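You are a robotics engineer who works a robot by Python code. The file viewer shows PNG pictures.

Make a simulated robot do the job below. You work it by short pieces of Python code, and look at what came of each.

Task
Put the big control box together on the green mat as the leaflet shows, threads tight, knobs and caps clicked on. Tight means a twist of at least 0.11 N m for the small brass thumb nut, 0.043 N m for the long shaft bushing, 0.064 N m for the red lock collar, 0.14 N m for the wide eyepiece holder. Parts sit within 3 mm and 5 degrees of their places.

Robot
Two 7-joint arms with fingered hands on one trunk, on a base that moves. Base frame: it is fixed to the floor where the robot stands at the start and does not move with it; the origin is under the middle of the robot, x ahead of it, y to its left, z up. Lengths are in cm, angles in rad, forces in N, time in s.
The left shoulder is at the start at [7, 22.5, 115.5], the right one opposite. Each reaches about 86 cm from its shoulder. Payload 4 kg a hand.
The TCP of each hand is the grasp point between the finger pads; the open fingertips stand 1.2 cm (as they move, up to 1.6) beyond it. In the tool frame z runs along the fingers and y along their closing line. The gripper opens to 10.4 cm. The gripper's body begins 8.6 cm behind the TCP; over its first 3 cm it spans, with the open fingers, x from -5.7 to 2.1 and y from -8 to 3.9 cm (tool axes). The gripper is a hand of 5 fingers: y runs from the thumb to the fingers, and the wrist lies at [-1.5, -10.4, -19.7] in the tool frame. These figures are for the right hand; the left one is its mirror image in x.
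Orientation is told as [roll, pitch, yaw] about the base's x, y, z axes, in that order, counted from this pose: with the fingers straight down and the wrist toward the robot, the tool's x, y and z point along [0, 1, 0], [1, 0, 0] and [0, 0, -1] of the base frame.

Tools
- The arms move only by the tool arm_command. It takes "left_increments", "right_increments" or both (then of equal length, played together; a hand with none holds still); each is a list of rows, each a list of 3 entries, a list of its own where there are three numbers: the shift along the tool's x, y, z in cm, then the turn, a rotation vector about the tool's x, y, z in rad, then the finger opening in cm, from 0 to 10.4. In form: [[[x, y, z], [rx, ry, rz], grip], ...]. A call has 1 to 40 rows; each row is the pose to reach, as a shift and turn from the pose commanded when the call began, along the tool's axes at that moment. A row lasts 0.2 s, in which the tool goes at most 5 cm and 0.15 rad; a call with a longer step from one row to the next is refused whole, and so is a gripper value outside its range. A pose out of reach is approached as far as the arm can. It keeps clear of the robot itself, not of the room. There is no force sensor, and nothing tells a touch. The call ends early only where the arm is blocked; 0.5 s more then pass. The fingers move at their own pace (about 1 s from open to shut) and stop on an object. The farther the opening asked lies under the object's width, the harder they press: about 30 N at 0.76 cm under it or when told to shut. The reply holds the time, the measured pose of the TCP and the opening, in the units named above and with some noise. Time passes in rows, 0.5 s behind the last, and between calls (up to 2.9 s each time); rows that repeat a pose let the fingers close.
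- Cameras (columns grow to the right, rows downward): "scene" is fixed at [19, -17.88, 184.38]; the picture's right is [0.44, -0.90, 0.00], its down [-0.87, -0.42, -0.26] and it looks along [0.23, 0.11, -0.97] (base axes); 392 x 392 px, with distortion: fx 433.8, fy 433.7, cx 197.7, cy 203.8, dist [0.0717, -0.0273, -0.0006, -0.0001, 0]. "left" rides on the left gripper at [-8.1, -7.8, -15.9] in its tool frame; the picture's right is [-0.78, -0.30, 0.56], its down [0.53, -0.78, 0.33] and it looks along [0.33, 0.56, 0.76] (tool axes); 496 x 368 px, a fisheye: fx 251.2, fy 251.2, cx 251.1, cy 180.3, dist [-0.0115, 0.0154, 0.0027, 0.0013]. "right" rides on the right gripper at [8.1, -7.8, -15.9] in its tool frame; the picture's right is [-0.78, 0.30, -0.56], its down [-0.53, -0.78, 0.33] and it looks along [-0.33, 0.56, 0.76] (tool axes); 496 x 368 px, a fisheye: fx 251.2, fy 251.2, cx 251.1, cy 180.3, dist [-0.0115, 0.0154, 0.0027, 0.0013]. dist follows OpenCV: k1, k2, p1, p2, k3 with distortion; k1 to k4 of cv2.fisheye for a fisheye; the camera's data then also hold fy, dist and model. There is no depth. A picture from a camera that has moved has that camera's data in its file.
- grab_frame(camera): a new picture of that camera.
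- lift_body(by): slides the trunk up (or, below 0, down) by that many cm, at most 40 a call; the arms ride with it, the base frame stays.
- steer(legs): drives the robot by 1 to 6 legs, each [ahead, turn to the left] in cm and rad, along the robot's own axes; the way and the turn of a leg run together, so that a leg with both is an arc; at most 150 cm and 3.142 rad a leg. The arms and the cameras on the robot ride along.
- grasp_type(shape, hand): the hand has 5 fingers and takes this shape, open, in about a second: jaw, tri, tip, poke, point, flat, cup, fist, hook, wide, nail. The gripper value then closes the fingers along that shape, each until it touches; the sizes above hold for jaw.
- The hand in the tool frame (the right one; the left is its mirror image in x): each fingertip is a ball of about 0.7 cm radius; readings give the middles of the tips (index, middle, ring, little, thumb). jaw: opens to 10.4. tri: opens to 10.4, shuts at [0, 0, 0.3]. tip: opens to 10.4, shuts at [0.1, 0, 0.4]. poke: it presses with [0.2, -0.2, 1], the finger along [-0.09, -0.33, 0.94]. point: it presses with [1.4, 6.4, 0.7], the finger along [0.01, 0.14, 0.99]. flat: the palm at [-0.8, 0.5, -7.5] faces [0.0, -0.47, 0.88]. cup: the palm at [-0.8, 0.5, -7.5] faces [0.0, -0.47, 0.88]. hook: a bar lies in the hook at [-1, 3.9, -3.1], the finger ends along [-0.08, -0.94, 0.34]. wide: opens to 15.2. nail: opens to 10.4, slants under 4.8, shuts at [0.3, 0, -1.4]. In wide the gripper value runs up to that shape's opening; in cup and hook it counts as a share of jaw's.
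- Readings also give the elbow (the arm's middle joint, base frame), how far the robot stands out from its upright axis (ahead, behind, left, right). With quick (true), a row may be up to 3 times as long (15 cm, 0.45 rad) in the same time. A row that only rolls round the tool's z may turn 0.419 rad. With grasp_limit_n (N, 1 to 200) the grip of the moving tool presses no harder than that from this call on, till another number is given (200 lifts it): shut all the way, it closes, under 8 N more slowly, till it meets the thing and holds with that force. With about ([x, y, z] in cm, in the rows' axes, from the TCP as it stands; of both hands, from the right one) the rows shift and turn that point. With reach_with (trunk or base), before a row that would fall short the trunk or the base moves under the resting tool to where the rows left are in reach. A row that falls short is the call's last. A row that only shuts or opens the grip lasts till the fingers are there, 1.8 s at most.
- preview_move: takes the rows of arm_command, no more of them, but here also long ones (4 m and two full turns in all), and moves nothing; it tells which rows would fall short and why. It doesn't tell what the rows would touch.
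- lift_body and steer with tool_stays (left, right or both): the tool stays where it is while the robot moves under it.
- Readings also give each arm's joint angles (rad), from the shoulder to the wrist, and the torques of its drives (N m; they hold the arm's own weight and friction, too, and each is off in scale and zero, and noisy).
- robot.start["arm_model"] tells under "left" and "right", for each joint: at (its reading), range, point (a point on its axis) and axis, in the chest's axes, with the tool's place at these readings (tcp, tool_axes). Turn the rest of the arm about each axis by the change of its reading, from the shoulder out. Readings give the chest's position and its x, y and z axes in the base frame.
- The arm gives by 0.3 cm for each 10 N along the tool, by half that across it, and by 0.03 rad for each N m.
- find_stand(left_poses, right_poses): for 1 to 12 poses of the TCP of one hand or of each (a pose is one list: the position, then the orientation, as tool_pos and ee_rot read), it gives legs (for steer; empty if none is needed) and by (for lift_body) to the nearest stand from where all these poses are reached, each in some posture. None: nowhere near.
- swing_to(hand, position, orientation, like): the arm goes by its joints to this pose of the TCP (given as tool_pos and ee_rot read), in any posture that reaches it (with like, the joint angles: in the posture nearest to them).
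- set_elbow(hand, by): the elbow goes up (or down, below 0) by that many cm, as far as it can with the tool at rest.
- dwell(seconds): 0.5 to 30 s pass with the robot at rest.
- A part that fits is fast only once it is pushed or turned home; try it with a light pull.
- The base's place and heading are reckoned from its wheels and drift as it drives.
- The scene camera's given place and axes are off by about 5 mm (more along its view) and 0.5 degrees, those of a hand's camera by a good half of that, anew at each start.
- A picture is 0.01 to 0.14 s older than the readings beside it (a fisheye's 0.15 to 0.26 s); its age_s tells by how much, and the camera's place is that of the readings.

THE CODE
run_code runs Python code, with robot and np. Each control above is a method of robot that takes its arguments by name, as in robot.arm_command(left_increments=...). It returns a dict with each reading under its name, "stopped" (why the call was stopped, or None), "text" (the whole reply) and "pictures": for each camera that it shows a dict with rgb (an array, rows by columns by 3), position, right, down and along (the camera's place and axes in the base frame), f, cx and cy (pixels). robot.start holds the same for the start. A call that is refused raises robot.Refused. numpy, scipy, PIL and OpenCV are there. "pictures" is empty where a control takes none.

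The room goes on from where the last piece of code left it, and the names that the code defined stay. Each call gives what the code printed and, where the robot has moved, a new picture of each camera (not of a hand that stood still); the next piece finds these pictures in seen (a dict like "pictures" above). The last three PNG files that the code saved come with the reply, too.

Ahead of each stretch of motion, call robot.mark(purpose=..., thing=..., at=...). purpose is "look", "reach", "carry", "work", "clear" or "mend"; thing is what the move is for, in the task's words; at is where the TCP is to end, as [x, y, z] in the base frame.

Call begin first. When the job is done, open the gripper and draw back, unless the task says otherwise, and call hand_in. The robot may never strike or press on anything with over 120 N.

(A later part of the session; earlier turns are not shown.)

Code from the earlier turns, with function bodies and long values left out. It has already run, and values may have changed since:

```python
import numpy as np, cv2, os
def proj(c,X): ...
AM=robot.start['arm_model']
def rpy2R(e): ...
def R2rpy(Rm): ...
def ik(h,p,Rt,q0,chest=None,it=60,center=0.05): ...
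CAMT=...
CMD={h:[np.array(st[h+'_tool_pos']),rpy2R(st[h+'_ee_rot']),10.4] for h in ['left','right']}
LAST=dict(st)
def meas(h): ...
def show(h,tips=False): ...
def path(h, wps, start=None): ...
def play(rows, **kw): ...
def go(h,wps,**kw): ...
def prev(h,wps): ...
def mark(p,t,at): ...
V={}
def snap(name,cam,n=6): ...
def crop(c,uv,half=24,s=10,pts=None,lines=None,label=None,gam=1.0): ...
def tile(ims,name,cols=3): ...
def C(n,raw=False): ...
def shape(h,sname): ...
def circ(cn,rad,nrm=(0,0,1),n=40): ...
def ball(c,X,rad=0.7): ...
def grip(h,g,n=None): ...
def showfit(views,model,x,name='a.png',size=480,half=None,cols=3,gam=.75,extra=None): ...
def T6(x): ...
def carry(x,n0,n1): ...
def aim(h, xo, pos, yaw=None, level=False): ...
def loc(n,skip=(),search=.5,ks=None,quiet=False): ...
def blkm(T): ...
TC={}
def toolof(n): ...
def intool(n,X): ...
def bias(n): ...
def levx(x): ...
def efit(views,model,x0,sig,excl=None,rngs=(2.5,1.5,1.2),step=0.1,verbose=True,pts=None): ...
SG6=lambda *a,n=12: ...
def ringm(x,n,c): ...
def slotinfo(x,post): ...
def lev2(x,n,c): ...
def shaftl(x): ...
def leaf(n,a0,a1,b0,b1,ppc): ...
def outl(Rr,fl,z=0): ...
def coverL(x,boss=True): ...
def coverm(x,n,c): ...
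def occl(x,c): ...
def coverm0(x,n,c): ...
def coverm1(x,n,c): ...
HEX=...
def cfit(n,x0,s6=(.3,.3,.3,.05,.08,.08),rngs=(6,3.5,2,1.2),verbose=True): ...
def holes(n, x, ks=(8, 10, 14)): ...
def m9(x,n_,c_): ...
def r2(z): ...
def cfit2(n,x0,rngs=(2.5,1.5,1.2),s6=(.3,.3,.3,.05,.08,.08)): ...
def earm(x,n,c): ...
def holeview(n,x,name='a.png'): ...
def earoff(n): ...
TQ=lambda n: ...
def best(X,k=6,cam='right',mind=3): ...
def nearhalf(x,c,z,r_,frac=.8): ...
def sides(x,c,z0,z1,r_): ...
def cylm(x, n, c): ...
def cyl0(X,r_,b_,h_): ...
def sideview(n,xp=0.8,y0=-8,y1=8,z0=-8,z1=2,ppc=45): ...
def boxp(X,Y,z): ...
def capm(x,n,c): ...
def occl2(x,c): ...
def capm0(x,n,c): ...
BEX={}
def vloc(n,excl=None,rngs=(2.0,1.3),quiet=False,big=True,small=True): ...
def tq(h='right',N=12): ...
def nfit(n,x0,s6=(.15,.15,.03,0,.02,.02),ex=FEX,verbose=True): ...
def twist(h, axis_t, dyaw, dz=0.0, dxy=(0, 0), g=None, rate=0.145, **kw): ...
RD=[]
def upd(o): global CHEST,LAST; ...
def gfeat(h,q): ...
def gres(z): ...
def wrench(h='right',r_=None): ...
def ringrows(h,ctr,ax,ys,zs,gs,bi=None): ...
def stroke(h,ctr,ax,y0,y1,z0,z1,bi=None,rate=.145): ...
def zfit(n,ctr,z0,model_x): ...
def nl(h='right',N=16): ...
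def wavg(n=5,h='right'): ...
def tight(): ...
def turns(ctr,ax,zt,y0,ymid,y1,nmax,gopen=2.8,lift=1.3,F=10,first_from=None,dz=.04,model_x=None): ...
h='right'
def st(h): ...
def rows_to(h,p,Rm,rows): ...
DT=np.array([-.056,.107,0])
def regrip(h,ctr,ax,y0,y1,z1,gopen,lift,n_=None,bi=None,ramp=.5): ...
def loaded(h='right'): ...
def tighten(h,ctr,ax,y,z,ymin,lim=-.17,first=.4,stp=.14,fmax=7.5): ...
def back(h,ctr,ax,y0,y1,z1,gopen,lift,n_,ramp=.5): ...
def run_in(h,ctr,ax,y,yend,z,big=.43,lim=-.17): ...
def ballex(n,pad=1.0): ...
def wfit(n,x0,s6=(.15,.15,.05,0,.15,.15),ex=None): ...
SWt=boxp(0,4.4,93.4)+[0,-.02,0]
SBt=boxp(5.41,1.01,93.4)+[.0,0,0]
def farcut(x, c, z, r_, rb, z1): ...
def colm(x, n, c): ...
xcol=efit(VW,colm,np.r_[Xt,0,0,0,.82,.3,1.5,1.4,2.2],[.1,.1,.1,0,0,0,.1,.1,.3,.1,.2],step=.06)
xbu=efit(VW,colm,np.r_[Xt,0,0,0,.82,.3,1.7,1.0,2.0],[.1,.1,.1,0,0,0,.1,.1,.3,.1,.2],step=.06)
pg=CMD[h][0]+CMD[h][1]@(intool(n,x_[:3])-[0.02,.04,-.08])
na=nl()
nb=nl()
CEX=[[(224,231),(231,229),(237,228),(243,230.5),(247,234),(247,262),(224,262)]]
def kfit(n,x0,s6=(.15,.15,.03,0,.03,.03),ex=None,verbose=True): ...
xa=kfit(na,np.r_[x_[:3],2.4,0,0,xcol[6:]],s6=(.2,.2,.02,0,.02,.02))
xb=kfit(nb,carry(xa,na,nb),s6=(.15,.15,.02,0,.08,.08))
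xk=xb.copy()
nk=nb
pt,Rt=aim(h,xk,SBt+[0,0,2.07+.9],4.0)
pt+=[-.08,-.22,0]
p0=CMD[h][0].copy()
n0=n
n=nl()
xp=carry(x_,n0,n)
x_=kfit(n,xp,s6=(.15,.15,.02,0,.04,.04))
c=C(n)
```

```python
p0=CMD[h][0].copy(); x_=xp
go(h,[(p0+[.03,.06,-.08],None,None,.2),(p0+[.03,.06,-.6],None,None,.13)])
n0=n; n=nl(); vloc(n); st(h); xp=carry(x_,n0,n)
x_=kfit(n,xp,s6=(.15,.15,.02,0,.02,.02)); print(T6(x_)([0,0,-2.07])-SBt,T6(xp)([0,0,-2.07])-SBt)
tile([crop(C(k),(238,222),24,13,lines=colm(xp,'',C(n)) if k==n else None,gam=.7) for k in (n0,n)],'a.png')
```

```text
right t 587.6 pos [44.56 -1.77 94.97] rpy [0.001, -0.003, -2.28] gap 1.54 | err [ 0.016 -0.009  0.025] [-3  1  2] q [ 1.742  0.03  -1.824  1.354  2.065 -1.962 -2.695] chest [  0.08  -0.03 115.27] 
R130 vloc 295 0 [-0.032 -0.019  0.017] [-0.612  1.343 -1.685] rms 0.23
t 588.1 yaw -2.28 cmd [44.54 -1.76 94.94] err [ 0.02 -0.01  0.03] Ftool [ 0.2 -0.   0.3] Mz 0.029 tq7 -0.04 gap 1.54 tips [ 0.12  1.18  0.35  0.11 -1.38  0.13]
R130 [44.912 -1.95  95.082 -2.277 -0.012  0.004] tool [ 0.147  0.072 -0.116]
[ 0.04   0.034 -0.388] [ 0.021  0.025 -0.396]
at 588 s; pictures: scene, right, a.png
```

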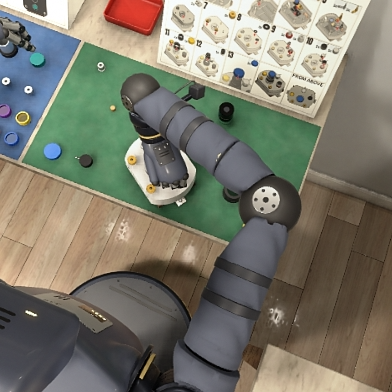

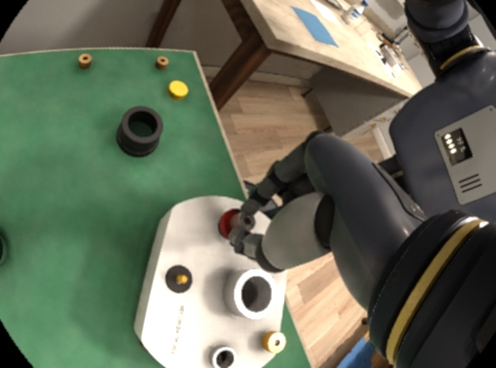

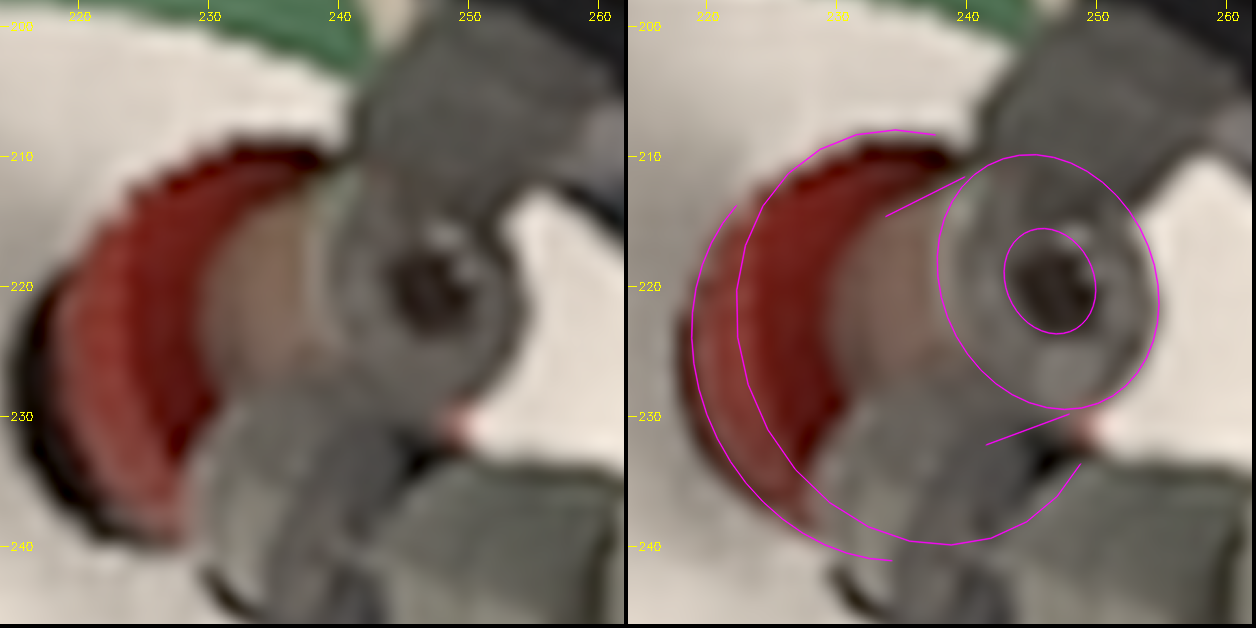

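```python
go(h,[(CMD[h][0]-[0,0,.3],None,None,.15)]); st(h)
for k in range(4):
    if wrench()[2]<-1.6: break
    play({h:[(CMD[h][0]-[0,0,.14],CMD[h][1],0.)]}); st(h)
def zfitk(n,ctr,z0,mx,ex=None):
    vloc(n,quiet=True); x=efit({n:C(n)},colm,np.r_[ctr[:2],z0,0,0,0,mx[6:]],np.r_[.02,.02,.15,0,.005,.005,np.zeros(5)],{n:CEX if ex is None else ex},step=.05,verbose=False,rngs=(2,1.3,1.1)); print('   ',n,'top',x[:3].round(3),'tool',intool(n,x[:3]).round(2)); return x
del BEX['wB']; BEX['collar']=(SBt,1.4,92.1,94.8)
n=nl(); x_=zfitk(n,SBt,CMD[h][0][2]+.2,xcol)
tile([crop(C(n),(238,222),24,13,lines=colm(x_,'',C(n)),gam=.7)],'a.png')
```

```text
right t 588.7 pos [44.38 -1.91 94.69] rpy [0.001, -0.003, -2.28] gap 1.55 | err [-0.164 -0.149  0.045] [-3  1  2] q [ 1.737  0.03  -1.826  1.358  2.061 -1.958 -2.691] chest [  0.08  -0.03 115.27] 
t 588.7 yaw -2.28 cmd [44.54 -1.76 94.64] err [-0.16 -0.15  0.05] Ftool [ 0.1 -0.  -0. ] Mz -0.008 tq7 -0.01 gap 1.55 tips [ 0.12  1.18  0.35  0.11 -1.38  0.13]
t 589.0 yaw -2.28 cmd [44.54 -1.76 94.5 ] err [-0.16 -0.15  0.18] Ftool [ 0.5 -0.8  2.8] Mz 0.035 tq7 -0.06 gap 1.55 tips [ 0.12  1.18  0.35  0.11 -1.38  0.13]
    R131 top [44.864 -1.99  94.808] tool [ 0.16  0.06 -0.14]
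at 590 s; pictures: scene, a.png
```

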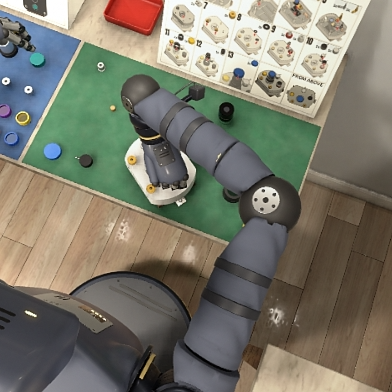

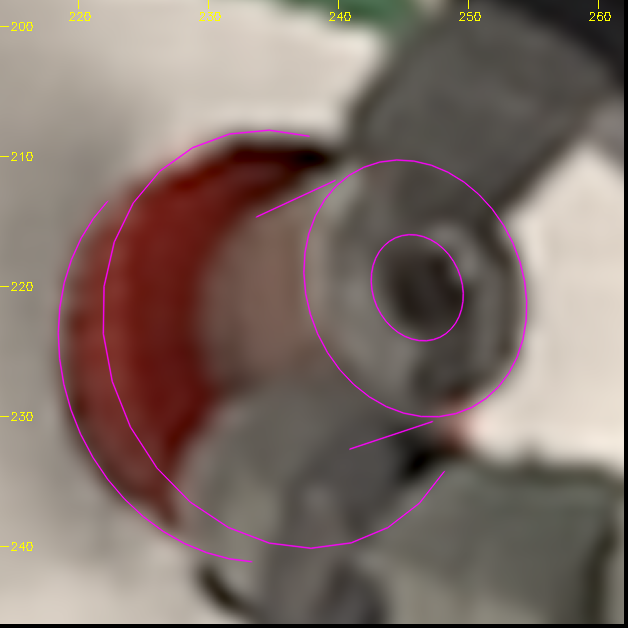

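```python
mark('work','red lock collar',CMD[h][0])
axk=np.array([.12,.07,.3])-DT
print(ringrows(h,SBt,axk,[4.0],[94.56],[0])[0][0],CMD[h][0])
stroke(h,SBt,axk,4.0,2.0,94.58,94.54)
if not loaded():
    stroke(h,SBt,axk,2.0,-.5,94.54,94.48)
n=nl(); x_=zfitk(n,SBt,94.65,xcol); st(h)
tile([crop(C(n),(238,222),24,13,lines=colm(x_,'',C(n)),gam=.7)],'a.png')
```

```text
[44.565 -1.814 94.52 ] [44.544 -1.761 94.505]
t 592.7 yaw 2.00 cmd [44.87 -1.79 94.5 ] err [-0.21 -0.11  0.15] Ftool [-0.  -1.6  3. ] Mz -0.032 tq7 -0.04 gap 1.58 tips [ 0.12  1.18  0.35  0.   -1.35  0.27]
t 597.0 yaw -0.50 cmd [44.67 -2.07 94.44] err [ 0.02 -0.03  0.11] Ftool [-0.1  0.1  2.9] Mz -0.038 tq7 -0.03 gap 1.63 tips [ 0.11  1.27  0.3   0.11 -1.28  0.2 ]
    R132 top [44.947 -1.937 94.789] tool [ 0.16  0.08 -0.26]
t 597.6 yaw -0.50 cmd [44.67 -2.07 94.44] err [ 0.03 -0.01  0.11] Ftool [0.1 0.2 3.1] Mz -0.014 tq7 -0.03 gap 1.63 tips [ 0.14  1.32  0.5   0.11 -1.28  0.2 ]
at 598 s; pictures: scene, right, a.png
```

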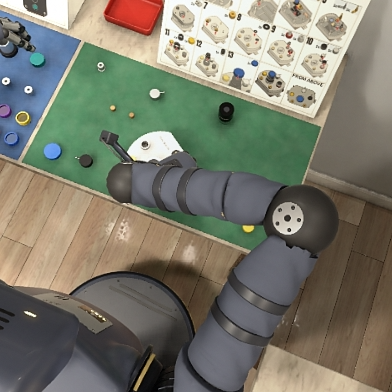

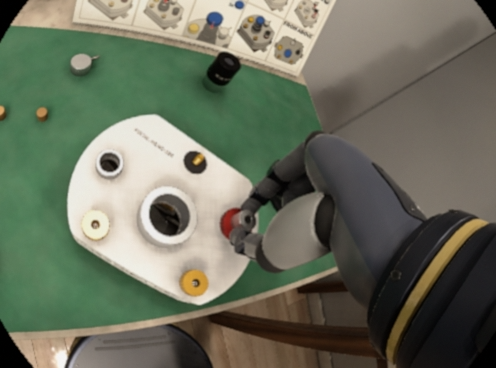

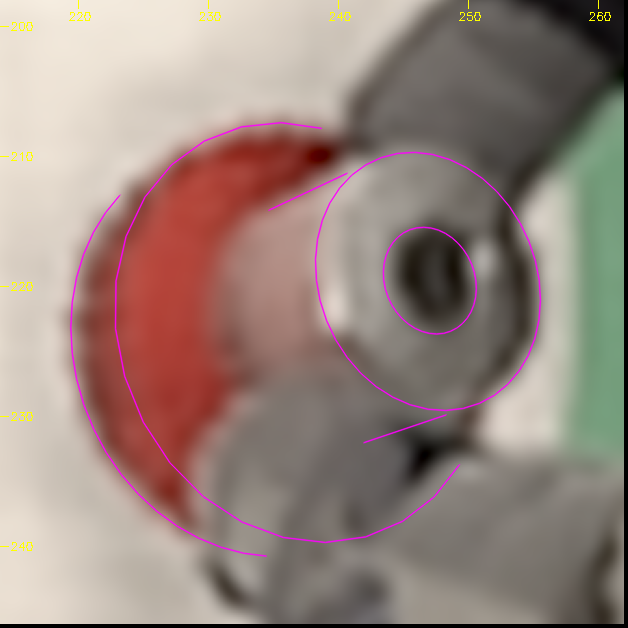

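```python
axk=np.array([.05,.05,.3])-DT
zt=94.62
for k in range(2):
    regrip(h,SBt,axk,-.5,4.0,zt,2.6,0.,8)
    if loaded(): break
    stroke(h,SBt,axk,4.0,-.5,zt,zt-.15)
    n=nl(); x_=zfitk(n,SBt,zt,xcol)
    if loaded(): break
    zt-=.07
tile([crop(C(n),(238,222),24,13,lines=colm(x_,'',C(n)),gam=.7)],'a.png')
```

```text
t 607.2 yaw -2.28 cmd [44.6  -1.88 94.58] err [ 0.03 -0.06 -0.09] Ftool [ 0.3 -0.4 -0.1] Mz -0.034 tq7 0.02 gap 1.16 tips [ 0.11  1.17  0.42 -0.04 -1.44  0.3 ]
t 614.0 yaw -0.50 cmd [44.72 -2.02 94.43] err [-0.02 -0.01  0.04] Ftool [-0.2  0.5  2.9] Mz -0.043 tq7 -0.01 gap 1.05 tips [ 0.11  1.17  0.42  0.05 -1.34  0.28]
    R133 top [44.888 -1.958 94.755] tool [ 0.1   0.03 -0.26]
t 624.2 yaw -2.28 cmd [44.6  -1.88 94.51] err [-0.03 -0.26  0.  ] Ftool [-0.2 -0.5 -0.6] Mz 0.020 tq7 -0.04 gap 1.01 tips [ 0.12  1.18  0.35  0.   -1.41  0.33]
t 631.3 yaw -0.50 cmd [44.72 -2.02 94.36] err [ 0.07 -0.14  0.19] Ftool [-1.3 -0.7  2.9] Mz -0.050 tq7 -0.08 gap 0.99 tips [ 0.12  1.18  0.35  0.   -1.41  0.33]
    R134 top [44.809 -1.995 94.736] tool [-0.03  0.   -0.29]
at 632 s; pictures: scene, right, a.png
```

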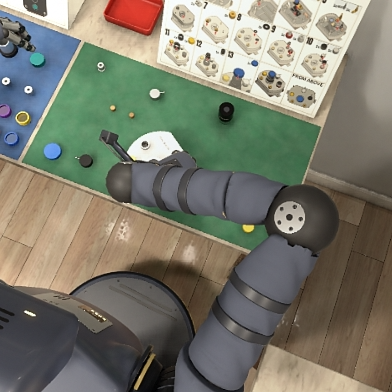

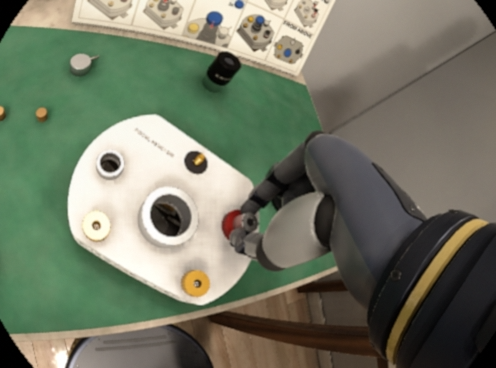

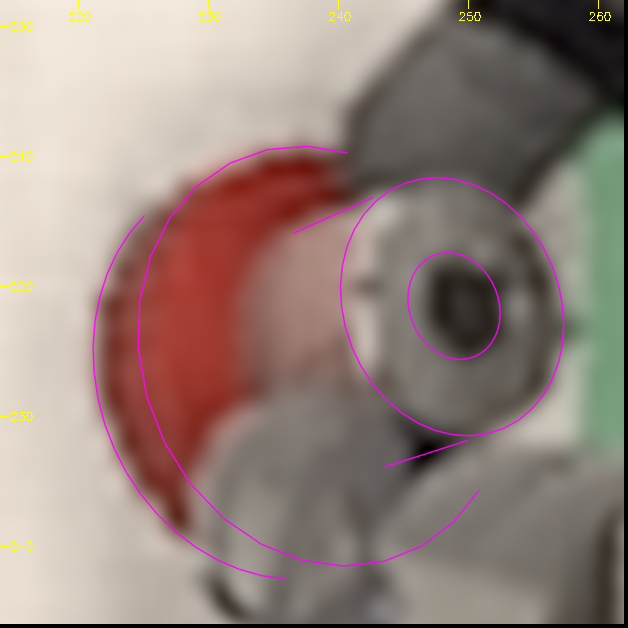

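```python
p0=CMD[h][0].copy()
go(h,[(p0+[0,0,.4],None,None,.2)]); st(h)
n=nl(); x_=zfitk(n,SBt,94.75,xcol); st(h)
tile([crop(C(k),(238,222),24,13,gam=.7) for k in ('R134',n)],'a.png')
```

```text
right t 632.5 pos [44.74 -1.84 94.51] rpy [0.0, 0.002, -0.506] gap 0.98 | err [ 0.019  0.182 -0.25 ] [ 1  2 -6] q [ 2.021  0.148 -2.018  2.042  1.342 -1.497  2.375] chest [  0.01   0.04 115.53] 
t 632.5 yaw -0.50 cmd [44.72 -2.02 94.76] err [ 0.02  0.18 -0.25] Ftool [-0.4 -0.4 -3.9] Mz -0.024 tq7 0.01 gap 0.98 tips [ 0.12  1.18  0.35  0.   -1.41  0.33]
    R135 top [44.804 -1.985 94.782] tool [-0.07  0.01 -0.17]
t 633.0 yaw -0.50 cmd [44.72 -2.02 94.76] err [ 0.04  0.18 -0.24] Ftool [-0.   0.4 -3.2] Mz -0.011 tq7 0.03 gap 0.94 tips [ 0.12  1.18  0.35  0.   -1.41  0.33]
at 633 s; pictures: scene, a.png
```

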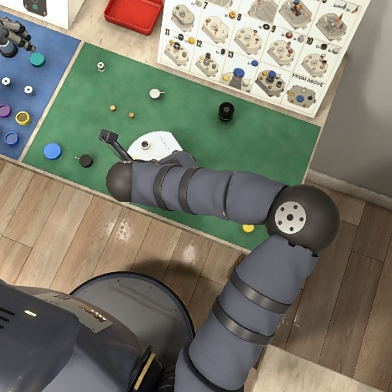

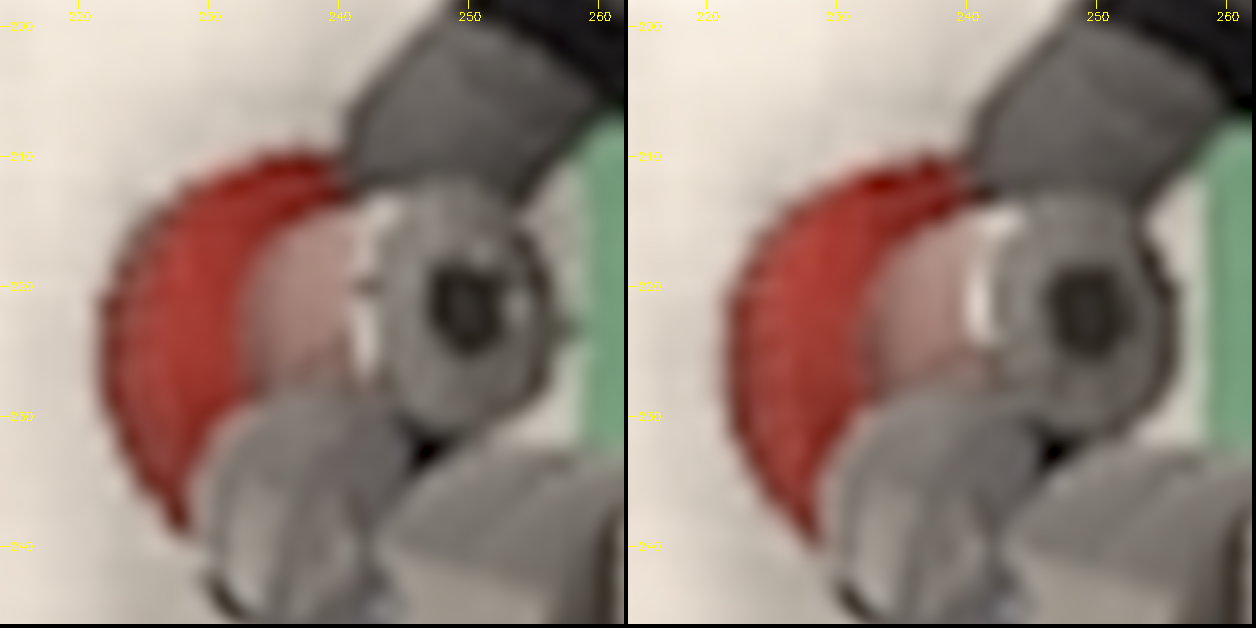

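```python
play({h:[(CMD[h][0]-[0,0,.15],CMD[h][1],2.6)]})
n1_=nl(); vloc(n1_)
def backto(y0,y1,z,g,ctr,ax):
    n=int(np.ceil(abs(y1-y0)/.145)); u=np.arange(1,n+1)/n
    play({h:ringrows(h,ctr,ax,y0+(y1-y0)*u,[z]*n,[g]*n)})
backto(-.5,2.3,94.62,2.6,SBt,axk)
n2_=nl(); vloc(n2_)
OEX=[[(224,238),(231,235),(237,234),(243,236.5),(247,240),(247,262),(224,262)],[(242,200),(246,209),(254,210),(260,200),(250,190)]]
VW={k:C(k) for k in (n1_,n2_)}
x_=efit(VW,colm,np.r_[SBt[:2],94.65,0,0,0,xcol[6:]],np.r_[.1,.1,.2,0,.01,.01,np.zeros(5)],{k:OEX for k in VW},step=.05,rngs=(2,1.3,1.1))
showfit(VW,colm,x_,size=600,cols=2)
```

```text
R136 vloc 398 0 [-0.057 -0.001  0.01 ] [-1.627 -4.604 -1.188] rms 0.28
R137 vloc 233 0 [-0.021  0.001 -0.013] [-0.404  0.553 -0.001] rms 0.21
fit [44.831 -1.918 94.6    0.    -0.005 -0.004  0.787  0.325  1.459  1.356  2.065] 
  sd [0.005 0.005 0.006 0.    0.005 0.004 0.    0.    0.    0.    0.   ] rms 0.67 n 527
at 639 s; pictures: scene, right, a.png
```

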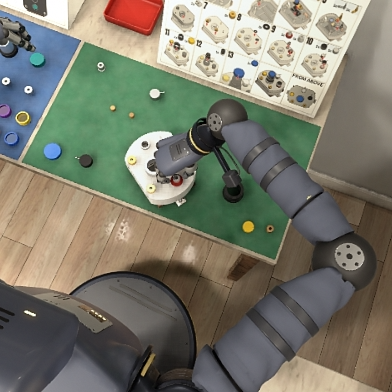

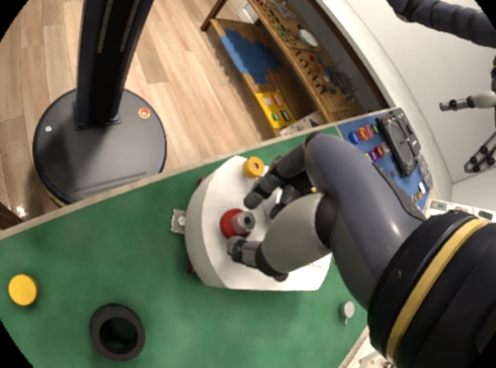

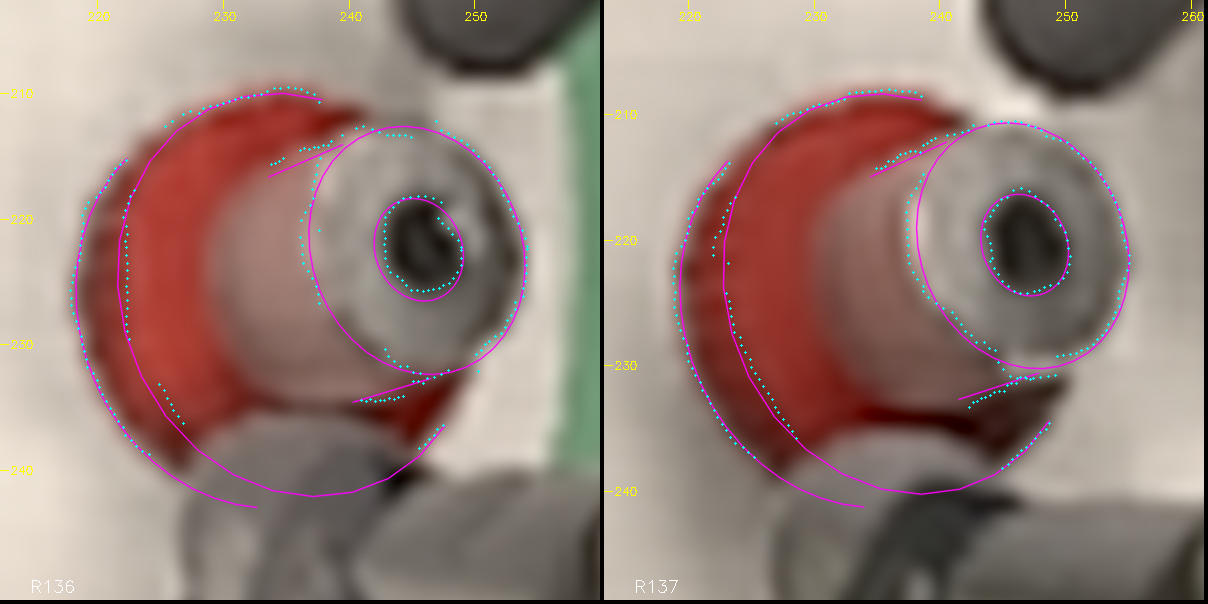

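```python
zt=94.5
back(h,SBt,axk,2.3,4.0,zt,2.6,0.,8)
stroke(h,SBt,axk,4.0,-.5,zt,zt-.13)
if not loaded():
    zt-=.07
    regrip(h,SBt,axk,-.5,4.0,zt,2.6,0.,8)
    stroke(h,SBt,axk,4.0,1.75,zt,zt-.1)
    if not loaded(): stroke(h,SBt,axk,1.75,-.5,zt-.1,zt-.13)
n=nl(); x_=zfitk(n,SBt,zt,xcol)
tile([crop(C(n),(238,222),24,13,lines=colm(x_,'',C(n)),gam=.7)],'a.png')
```

```text
t 642.9 yaw -2.28 cmd [44.6  -1.88 94.46] err [ 0.02 -0.    0.07] Ftool [ 0.  -1.3  2. ] Mz -0.040 tq7 -0.01 gap 0.73 tips [ 0.05  1.06  0.52 -0.03 -1.55  0.34]
t 649.7 yaw -0.50 cmd [44.72 -2.02 94.33] err [0.09 0.03 0.18] Ftool [-0.4 -0.2  0.7] Mz 0.018 tq7 -0.08 gap 0.71 tips [ 0.05  1.06  0.52  0.01 -1.33  0.29]
t 659.2 yaw -2.28 cmd [44.6  -1.88 94.39] err [ 0.07  0.04 -0.04] Ftool [0.1 0.4 0.4] Mz 0.006 tq7 -0.01 gap 1.25 tips [ 0.04  1.28  0.49  0.04 -1.42  0.33]
t 663.0 yaw 1.75 cmd [44.82 -1.83 94.29] err [0.3  0.01 0.  ] Ftool [ 5.6 -0.8  1.6] Mz -0.044 tq7 0.19 gap 1.02 tips [ 0.17  1.09  0.42 -0.38 -1.14  0.18]
    R138 top [44.793 -1.952 94.327] tool [0.4  0.06 0.04]
at 663 s; pictures: scene, right, a.png
```

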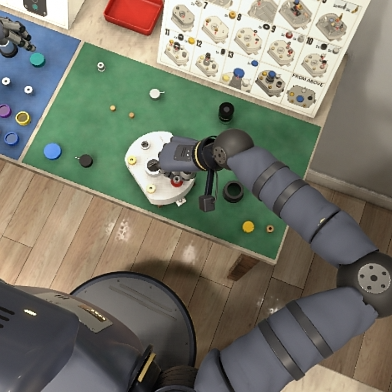

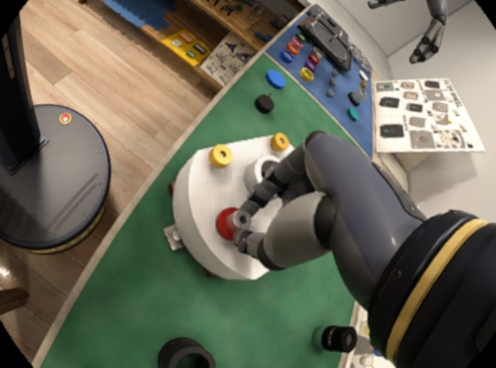

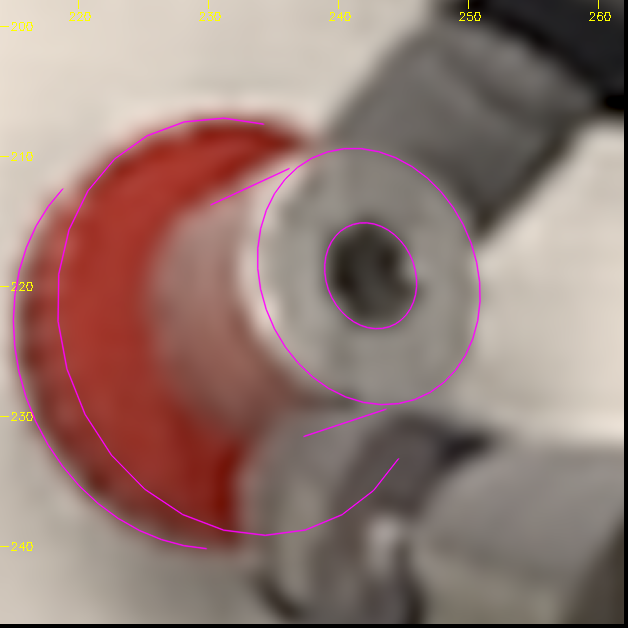

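```python
def final(h,ctr,ax,y,z,lim,ymin,first=.38,stp=.08):
    ms=[]; stroke(h,ctr,ax,y,y-first,z,z); y-=first; ms.append(wrench()[5])
    while y>ymin:
        w=wrench(); t_=np.array(LAST[h+'_fingertips'])
        if (len(ms)>1 and np.mean(ms[-2:])<lim) or ms[-1]<lim-.05 or abs(t_[4,0])>.65 or np.linalg.norm(w[:2])>6: break
        s_=stp if (t_[4,0]-t_[0,0]<-.25 or w[5]<-.05) else .2
        stroke(h,ctr,ax,y,y-s_,z,z); y-=s_; ms.append(wrench()[5])
    play({h:[(CMD[h][0],CMD[h][1],2.6)]}); st(h); return y
regrip(h,SBt,axk,1.75,2.7,94.28,2.6,0.,17)
y=final(h,SBt,axk,2.7,94.28,-.1,1.2)
```

```text
t 667.9 yaw 2.70 cmd [44.72 -1.78 94.24] err [-0.09 -0.09  0.13] Ftool [ 0.4 -1.5  2.1] Mz 0.050 tq7 -0.07 gap 1.41 tips [ 0.16  1.21  0.43  0.   -1.39  0.19]
t 669.2 yaw 2.32 cmd [44.76 -1.79 94.24] err [-0.23 -0.05 -0.02] Ftool [-2.3 -2.9  3. ] Mz -0.159 tq7 -0.04 gap 1.07 tips [ 0.16  1.21  0.43 -0.19 -1.23  0.24]
t 670.7 yaw 2.32 cmd [44.76 -1.79 94.24] err [-0.05  0.04 -0.13] Ftool [0.3 0.1 0.1] Mz -0.032 tq7 0.03 gap 2.66 tips [-0.06  2.04  0.35  0.03 -2.11  0.26]
at 671 s; pictures: scene, right
```

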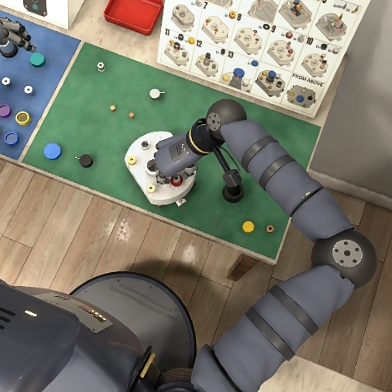

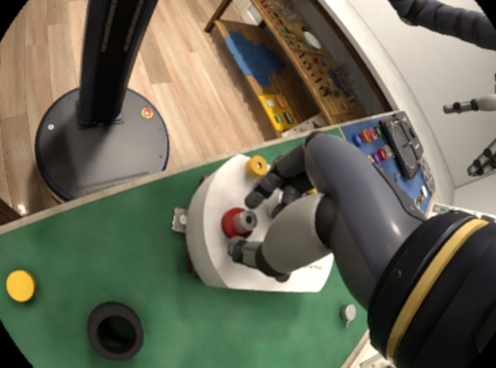

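```python
play({h:[(CMD[h][0],CMD[h][1],0.)]},grasp_limit_n=17); st(h)
y=2.32; ms=[]
stroke(h,SBt,axk,y,y-.4,94.3,94.3); y-=.4; ms.append(wrench()[5])
while y>1.2:
    w=wrench(); t_=np.array(LAST[h+'_fingertips'])
    if (len(ms)>1 and np.mean(ms[-2:])<-.105) or abs(t_[4,0])>.65 or np.linalg.norm(w[:2])>6: break
    stroke(h,SBt,axk,y,y-.08,94.3,94.3); y-=.08; ms.append(wrench()[5])
play({h:[(CMD[h][0],CMD[h][1],2.6)]}); st(h)
n=nl(); vloc(n); x_=zfitk(n,SBt,94.35,xcol,OEX)
tile([crop(C(n),(238,222),24,13,lines=colm(x_,'',C(n)),gam=.7)],'a.png')
```

```text
t 671.8 yaw 2.32 cmd [44.76 -1.79 94.24] err [-0.01  0.03  0.03] Ftool [-0.1  0.3  1.9] Mz 0.033 tq7 -0.06 gap 1.47 tips [ 0.15  1.27  0.36 -0.04 -1.4   0.24]
t 672.9 yaw 1.92 cmd [44.8  -1.81 94.26] err [-0.14 -0.14  0.13] Ftool [-2.3 -1.8  1.9] Mz -0.058 tq7 -0.1 gap 1.24 tips [ 0.14  1.26  0.35 -0.27 -1.35  0.17]
t 673.5 yaw 1.84 cmd [44.81 -1.82 94.26] err [-0.14 -0.16  0.14] Ftool [-1.7 -2.4 -0.3] Mz -0.147 tq7 0.01 gap 1.24 tips [ 0.14  1.26  0.35 -0.19 -1.45  0.2 ]
t 673.9 yaw 1.76 cmd [44.82 -1.83 94.26] err [-0.12 -0.15  0.14] Ftool [-0.3 -2.5  0.2] Mz -0.158 tq7 0.06 gap 1.24 tips [ 0.14  1.26  0.35 -0.19 -1.45  0.2 ]
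t 675.4 yaw 1.76 cmd [44.82 -1.83 94.26] err [ 0.   -0.15 -0.03] Ftool [0.  0.3 0.2] Mz -0.017 tq7 0.01 gap 2.54 tips [-0.01  2.11  0.42  0.07 -2.14  0.26]
R139 vloc 149 0 [-0.02  -0.051 -0.002] [ 2.245 -0.654 -0.332] rms 0.24
    R139 top [44.818 -1.949 94.533] tool [ 0.08  0.17 -0.24]
at 676 s; pictures: scene, right, a.png
```

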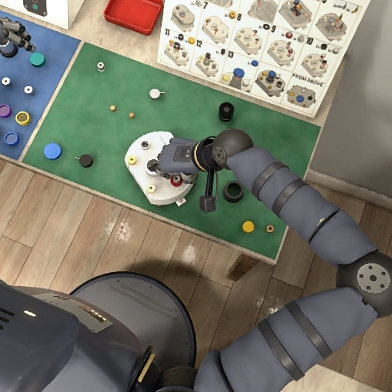

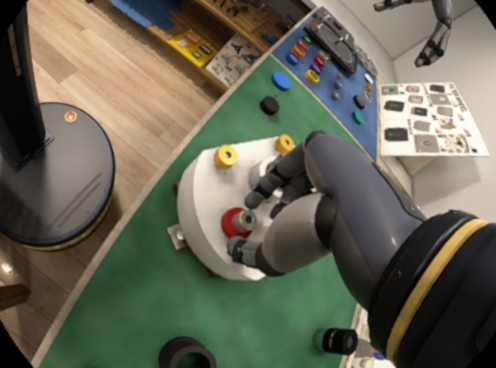

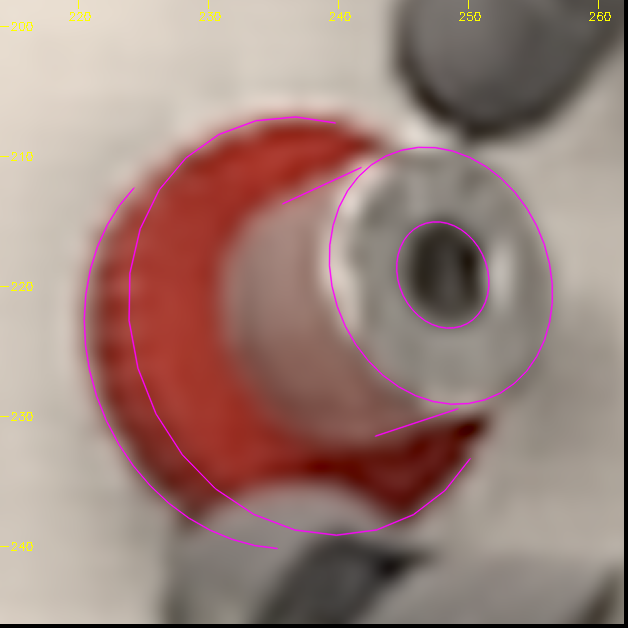

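```python
print(CMD['left'][0],R2rpy(CMD['left'][1]),meas('left')[0],list(TC.keys()),CAMT if isinstance(CAMT,dict) else None)
print(AM['left']['at'],AM['right']['at']); print(np.round(AM['left']['pt'],1),np.round(AM['right']['pt'],1))
X=xbu[:3]
pw=np.r_[SWt[:2],94.]
wl=[(X+[-3,2,9],[0,0,.1],3),(X,[0,0,.2],None),(X+[0,0,8],None,None),(pw+[0,0,4],[0,0,.4],None),(pw,None,None),(None,[0,0,-1],None),(None,[0,0,-2.5],None),(None,[0,0,-3.8],None)]
prev('left',wl[:4])
qL=np.array(LAST['left_joint angles']); q=qL
for y in np.arange(.6,-4.2,-.4):
    q,e1,e2=ik('left',pw,rpy2R([0,0,y]),q,None); print(round(y,1),q,round(e1,2),round(e2,3))
```

```text
[ 47.  36. 108.] [ 0.   0.  -0.3] [ 46.95  35.93 108.04] ['right', 'left'] {'right': (array([  8.1,  -7.8, -15.9]), array([[-0.78, -0.53, -0.33],
       [ 0.3 , -0.78,  0.56],
       [-0.56,  0.33,  0.76]])), 'left': (array([ -8.1,  -7.8, -15.9]), array([[-0.78,  0.53,  0.33],
       [-0.3 , -0.78,  0.56],
       [ 0.56,  0.33,  0.76]]))}
[1.5687, 0.13177, -0.79535, 1.38108, 0.74176, -1.9607, 0.81105] [0.12497, 2.19161, 0.40561, 2.06507, 1.97309, -1.16291, 0.69516]
[[ 7.  15.5  0. ]
 [ 7.  22.5  0. ]
 [16.8 23.8 -0. ]
 [39.9 25.4  1.3]
 [44.6 19.3  7.9]
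 [50.5  5.2 22.4]
 [53.8  5.2 18. ]] [[  7.  -15.5   0. ]
 [  7.  -22.5   0. ]
 [  6.3 -30.5   5.7]
 [  6.3 -48.9  19.9]
 [ 15.  -44.2  22.4]
 [ 31.9 -31.9  24.7]
 [ 35.2 -31.9  20.3]]
preview left every row is in reach
0.6 [ 1.847  0.149 -1.918  1.795  1.26  -1.612  2.244] 0.0 0.0
0.2 [ 1.763  0.301 -1.831  1.927  1.047 -1.498  1.894] 0.0 0.0
-0.2 [ 1.632  0.454 -1.697  1.991  0.935 -1.337  1.448] 0.0 0.0
-0.6 [ 1.519  0.562 -1.572  1.974  1.017 -1.136  0.928] 0.0 0.0
-1.0 [ 1.446  0.602 -1.477  1.879  1.288 -1.004  0.321] 0.0 0.0
-1.4 [ 1.374  0.566 -1.368  1.724  1.603 -1.069 -0.305] 0.0 0.0
-1.8 [ 1.33   0.469 -1.278  1.533  1.807 -1.283 -0.816] 0.0 0.0
-2.2 [ 1.386  0.356 -1.33   1.328  1.972 -1.49  -1.248] 0.0 0.0
-2.6 [ 1.493  0.23  -1.494  1.134  2.12  -1.666 -1.661] 0.0 0.0
-3.0 [ 1.587  0.093 -1.675  0.983  2.202 -1.823 -2.063] 0.0 0.0
-3.4 [ 1.654 -0.022 -1.823  0.914  2.194 -1.935 -2.446] 0.0 0.0
-3.8 [ 1.702 -0.087 -1.904  0.953  2.095 -1.983 -2.789] 0.0 0.0
at 676 s; pictures: scene
```

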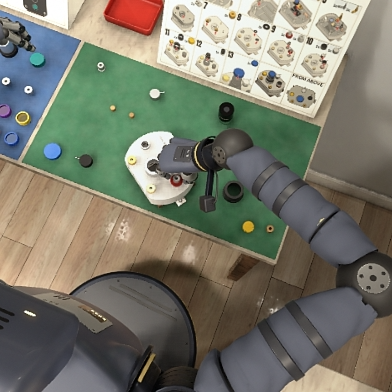

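```python
X=xbu[:3]
mark('reach','long shaft bushing',X)
shape('left','tip')
p0=CMD['right'][0].copy()
rr=path('right',[(p0+[0,0,3],None,3.0,1.5),([48,-13,100],[0,0,1.5],4.5),([52,-26,99.5],[0,0,1.25],6.5)])
rl=path('left',[(X+[-4,1.5,10],[0,0,.1],3.2,2.7),(X+[0,0,2.4],[0,0,.2],2.8,2)])
play({'right':rr,'left':rl}); show('right'); show('left',True)
h='left'
n=nl('left',24); snap('R141','right',16); loc(n); loc('R141'); vloc('R141')
HEXL=[[(502-u,v) for u,v in HEX[0]]]
xl=efit({n:C(n)},colm,xbu,[.3,.3,0,0,0,0,0,0,0,0,0],{n:[]},step=.06); print(bias(n),intool(n,xl[:3]))
c=C(n); M=toolof(n); tl=[(M@np.r_[t_,1])[:3] for t_ in np.array(LAST['left_fingertips'])[[0,4]]]
tile([crop(c,(262,222),40,10,lines=colm(xl,'',c)+[(ball(c,t_),1) for t_ in tl],gam=.8)],'a.png')
```

```text
left t 676.8 pos [ 46.94  35.93 108.05] rpy [0.003, 0.002, -0.297] gap 10.33 | err [-0.06 -0.07  0.05] [3 1 3] q [ 1.136  1.417 -0.681  2.028  1.529 -1.393  0.293] chest [ -0.07   0.03 115.58] 
   tips [[-0.07, 5.8, 0.3], [0.85, -0.33, -4.27], [2.48, -0.69, -4.97], [3.7, -0.76, -5.47], [-0.01, -5.82, 0.28]]
right t 680.4 pos [ 52.   -26.15  99.62] rpy [-0.003, 0.0, 1.249] gap 6.72 | err [ 0.   -0.15  0.12] [-1 -3 -1] q [ 1.991  1.094 -2.014  1.696  2.22  -1.011 -0.855] chest [ -0.07   0.02 115.59] 
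left t 680.4 pos [64.59 29.64 90.18] rpy [0.001, 0.005, 0.198] gap 2.88 | err [-0.21   0.059  0.133] [ 0  5 -2] q [ 1.044  0.81  -0.963  1.578  0.744 -1.328  0.833] chest [ -0.07   0.02 115.59] 
   tips [[0.0, 2.08, 0.37], [0.95, -0.38, -4.7], [2.51, -0.67, -5.63], [3.58, -0.78, -6.1], [0.08, -2.26, 0.31]]
L140 feats 3 view corr [ 0.008 -0.002 -0.049] [1.285 1.436 0.043] rms 0.13
R141 feats 14 view corr [ 0.033  0.01  -0.001] [-0.294  2.981  1.796] rms 0.13
R141 vloc 446 14 [ 0.077  0.006 -0.053] [-0.004  1.634  2.529] rms 0.24
fit [64.96  29.514 87.647  0.     0.     0.     0.793  0.286  1.374  0.881  1.378] 
  sd [0.005 0.005 0.    0.    0.    0.    0.    0.    0.    0.    0.   ] rms 0.6 n 222
[ 0.156  0.213 -0.066] [0.086 0.351 2.464]
at 681 s; pictures: scene, right, left, a.png
```

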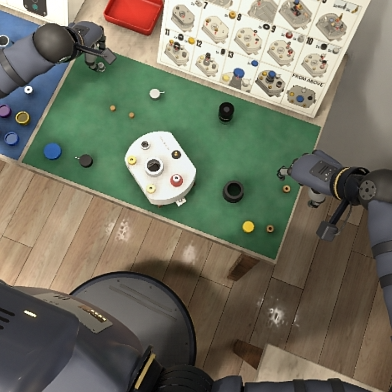

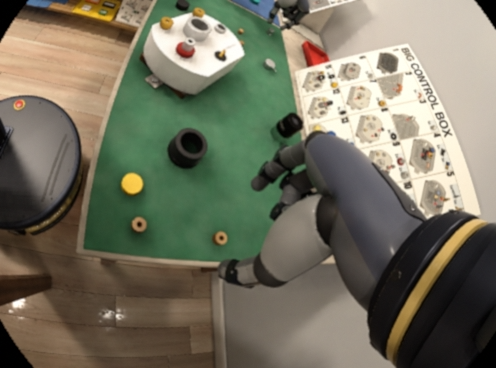

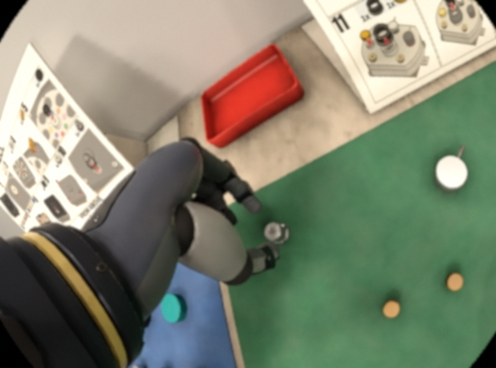

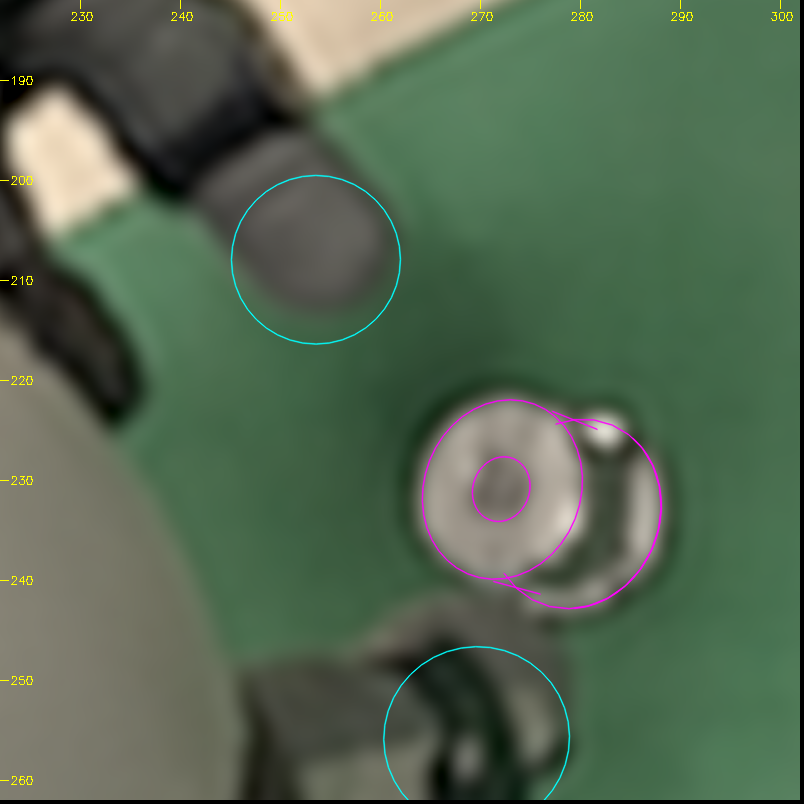

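```python
print(TC['left'])
def tipfit(n,init=None):
    # middles of the two tips in the picture, from their free rims
    c=C(n); M=toolof(n); out=[]
    for t_ in np.array(V[n]['read'][V[n]['cam']+'_fingertips'])[[0,4]]:
        out.append(proj(c,(M@np.r_[t_,1])[:3]))
    return out
# the same features in the right camera, where the calibration is good
cR=C('R139'); cL=C(n); mir=dict(cL); mir['rgbf']=cL['rgbf'][:,::-1].copy()
print(tipfit('R139'),tipfit(n),V['R139']['read']['right_fingertips'],LAST['left_fingertips'])
A=crop(C('R106'),(245,222),40,8,gam=.7,pts=tipfit('R106')); B=crop(cL,(502-245,222),40,8,gam=.7,pts=tipfit(n))[:,::-1]
print(V['R106']['read']['right_fingertips'])
tile([A,B],'a.png')
```

```text
[[ -0.776   0.535   0.333  -7.964]
 [ -0.296  -0.776   0.556  -7.612]
 [  0.556   0.333   0.761 -16.276]
 [  0.      0.      0.      1.   ]]
[array([251.564, 201.43 ]), array([235.357, 246.537])] [array([253.545, 207.926]), array([269.615, 255.76 ])] [[-0.01, 2.11, 0.42], [-0.83, -0.41, -4.76], [-2.43, -0.69, -5.63], [-3.64, -0.78, -6.19], [0.07, -2.14, 0.26]] [[0.0, 2.08, 0.37], [0.95, -0.38, -4.7], [2.51, -0.67, -5.63], [3.58, -0.78, -6.1], [0.08, -2.26, 0.31]]
[[-0.02, 2.17, 0.35], [-0.94, -0.34, -4.7], [-2.57, -0.65, -5.65], [-3.66, -0.85, -6.21], [-0.05, -2.23, 0.24]]
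at 681 s; pictures: a.png
```

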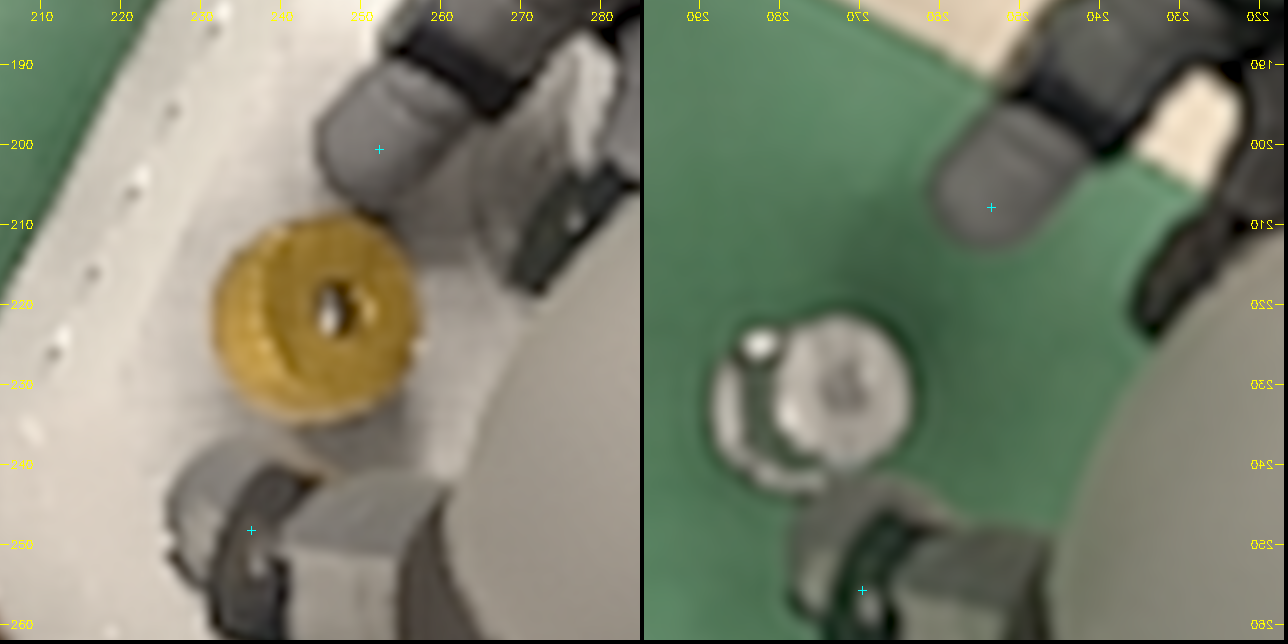

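```python
TC['left'][:3,3]+=TC['left'][:3,1]*.215+TC['left'][:3,0]*.05
it=intool(n,xl[:3]); print(it,bias(n))
FREE_L=[RD[-1]]
pg=CMD[h][0]+CMD[h][1]@(it-[-.04,.06,.06])
go(h,[(pg,None,2.6,.8)]); print(LAST['left_joint torques'],FREE_L[0]['left_joint torques'])
n=nl('left',24); loc(n)
xl=efit({n:C(n)},colm,xl,[.3,.3,0,0,0,0,0,0,0,0,0],{n:[[(502-u,v+5) for u,v in OEX[0]],[(502-u,v+5) for u,v in OEX[1]]]},step=.06); print(bias(n),intool(n,xl[:3]))
c=C(n); tile([crop(c,(262,225),30,12,lines=colm(xl,'',c),gam=.8)],'a.png')
```

```text
[0.162 0.17  2.564] [-0.038  0.252 -0.165]
left t 682.7 pos [64.72 29.73 87.61] rpy [0.001, 0.005, 0.198] gap 2.72 | err [-0.147 -0.071  0.067] [ 0  5 -2] q [ 1.002  0.803 -0.972  1.555  0.714 -1.276  0.838] chest [ -0.06   0.02 115.59] 
[14.23, 2.08, 6.06, 2.48, -0.74, 0.62, 0.06] [14.74, 2.51, 6.27, 2.51, -0.75, 0.48, 0.15]
L141 feats 2 view corr [ 0.029  0.055 -0.064] [-0.188  1.726  1.277] rms 0.11
fit [64.974 29.533 87.647  0.     0.     0.     0.793  0.286  1.374  0.881  1.378] 
  sd [0.006 0.006 0.    0.    0.    0.    0.    0.    0.    0.    0.   ] rms 0.73 n 203
[-0.09   0.295 -0.136] [0.025 0.022 0.032]
at 683 s; pictures: scene, left, a.png
```

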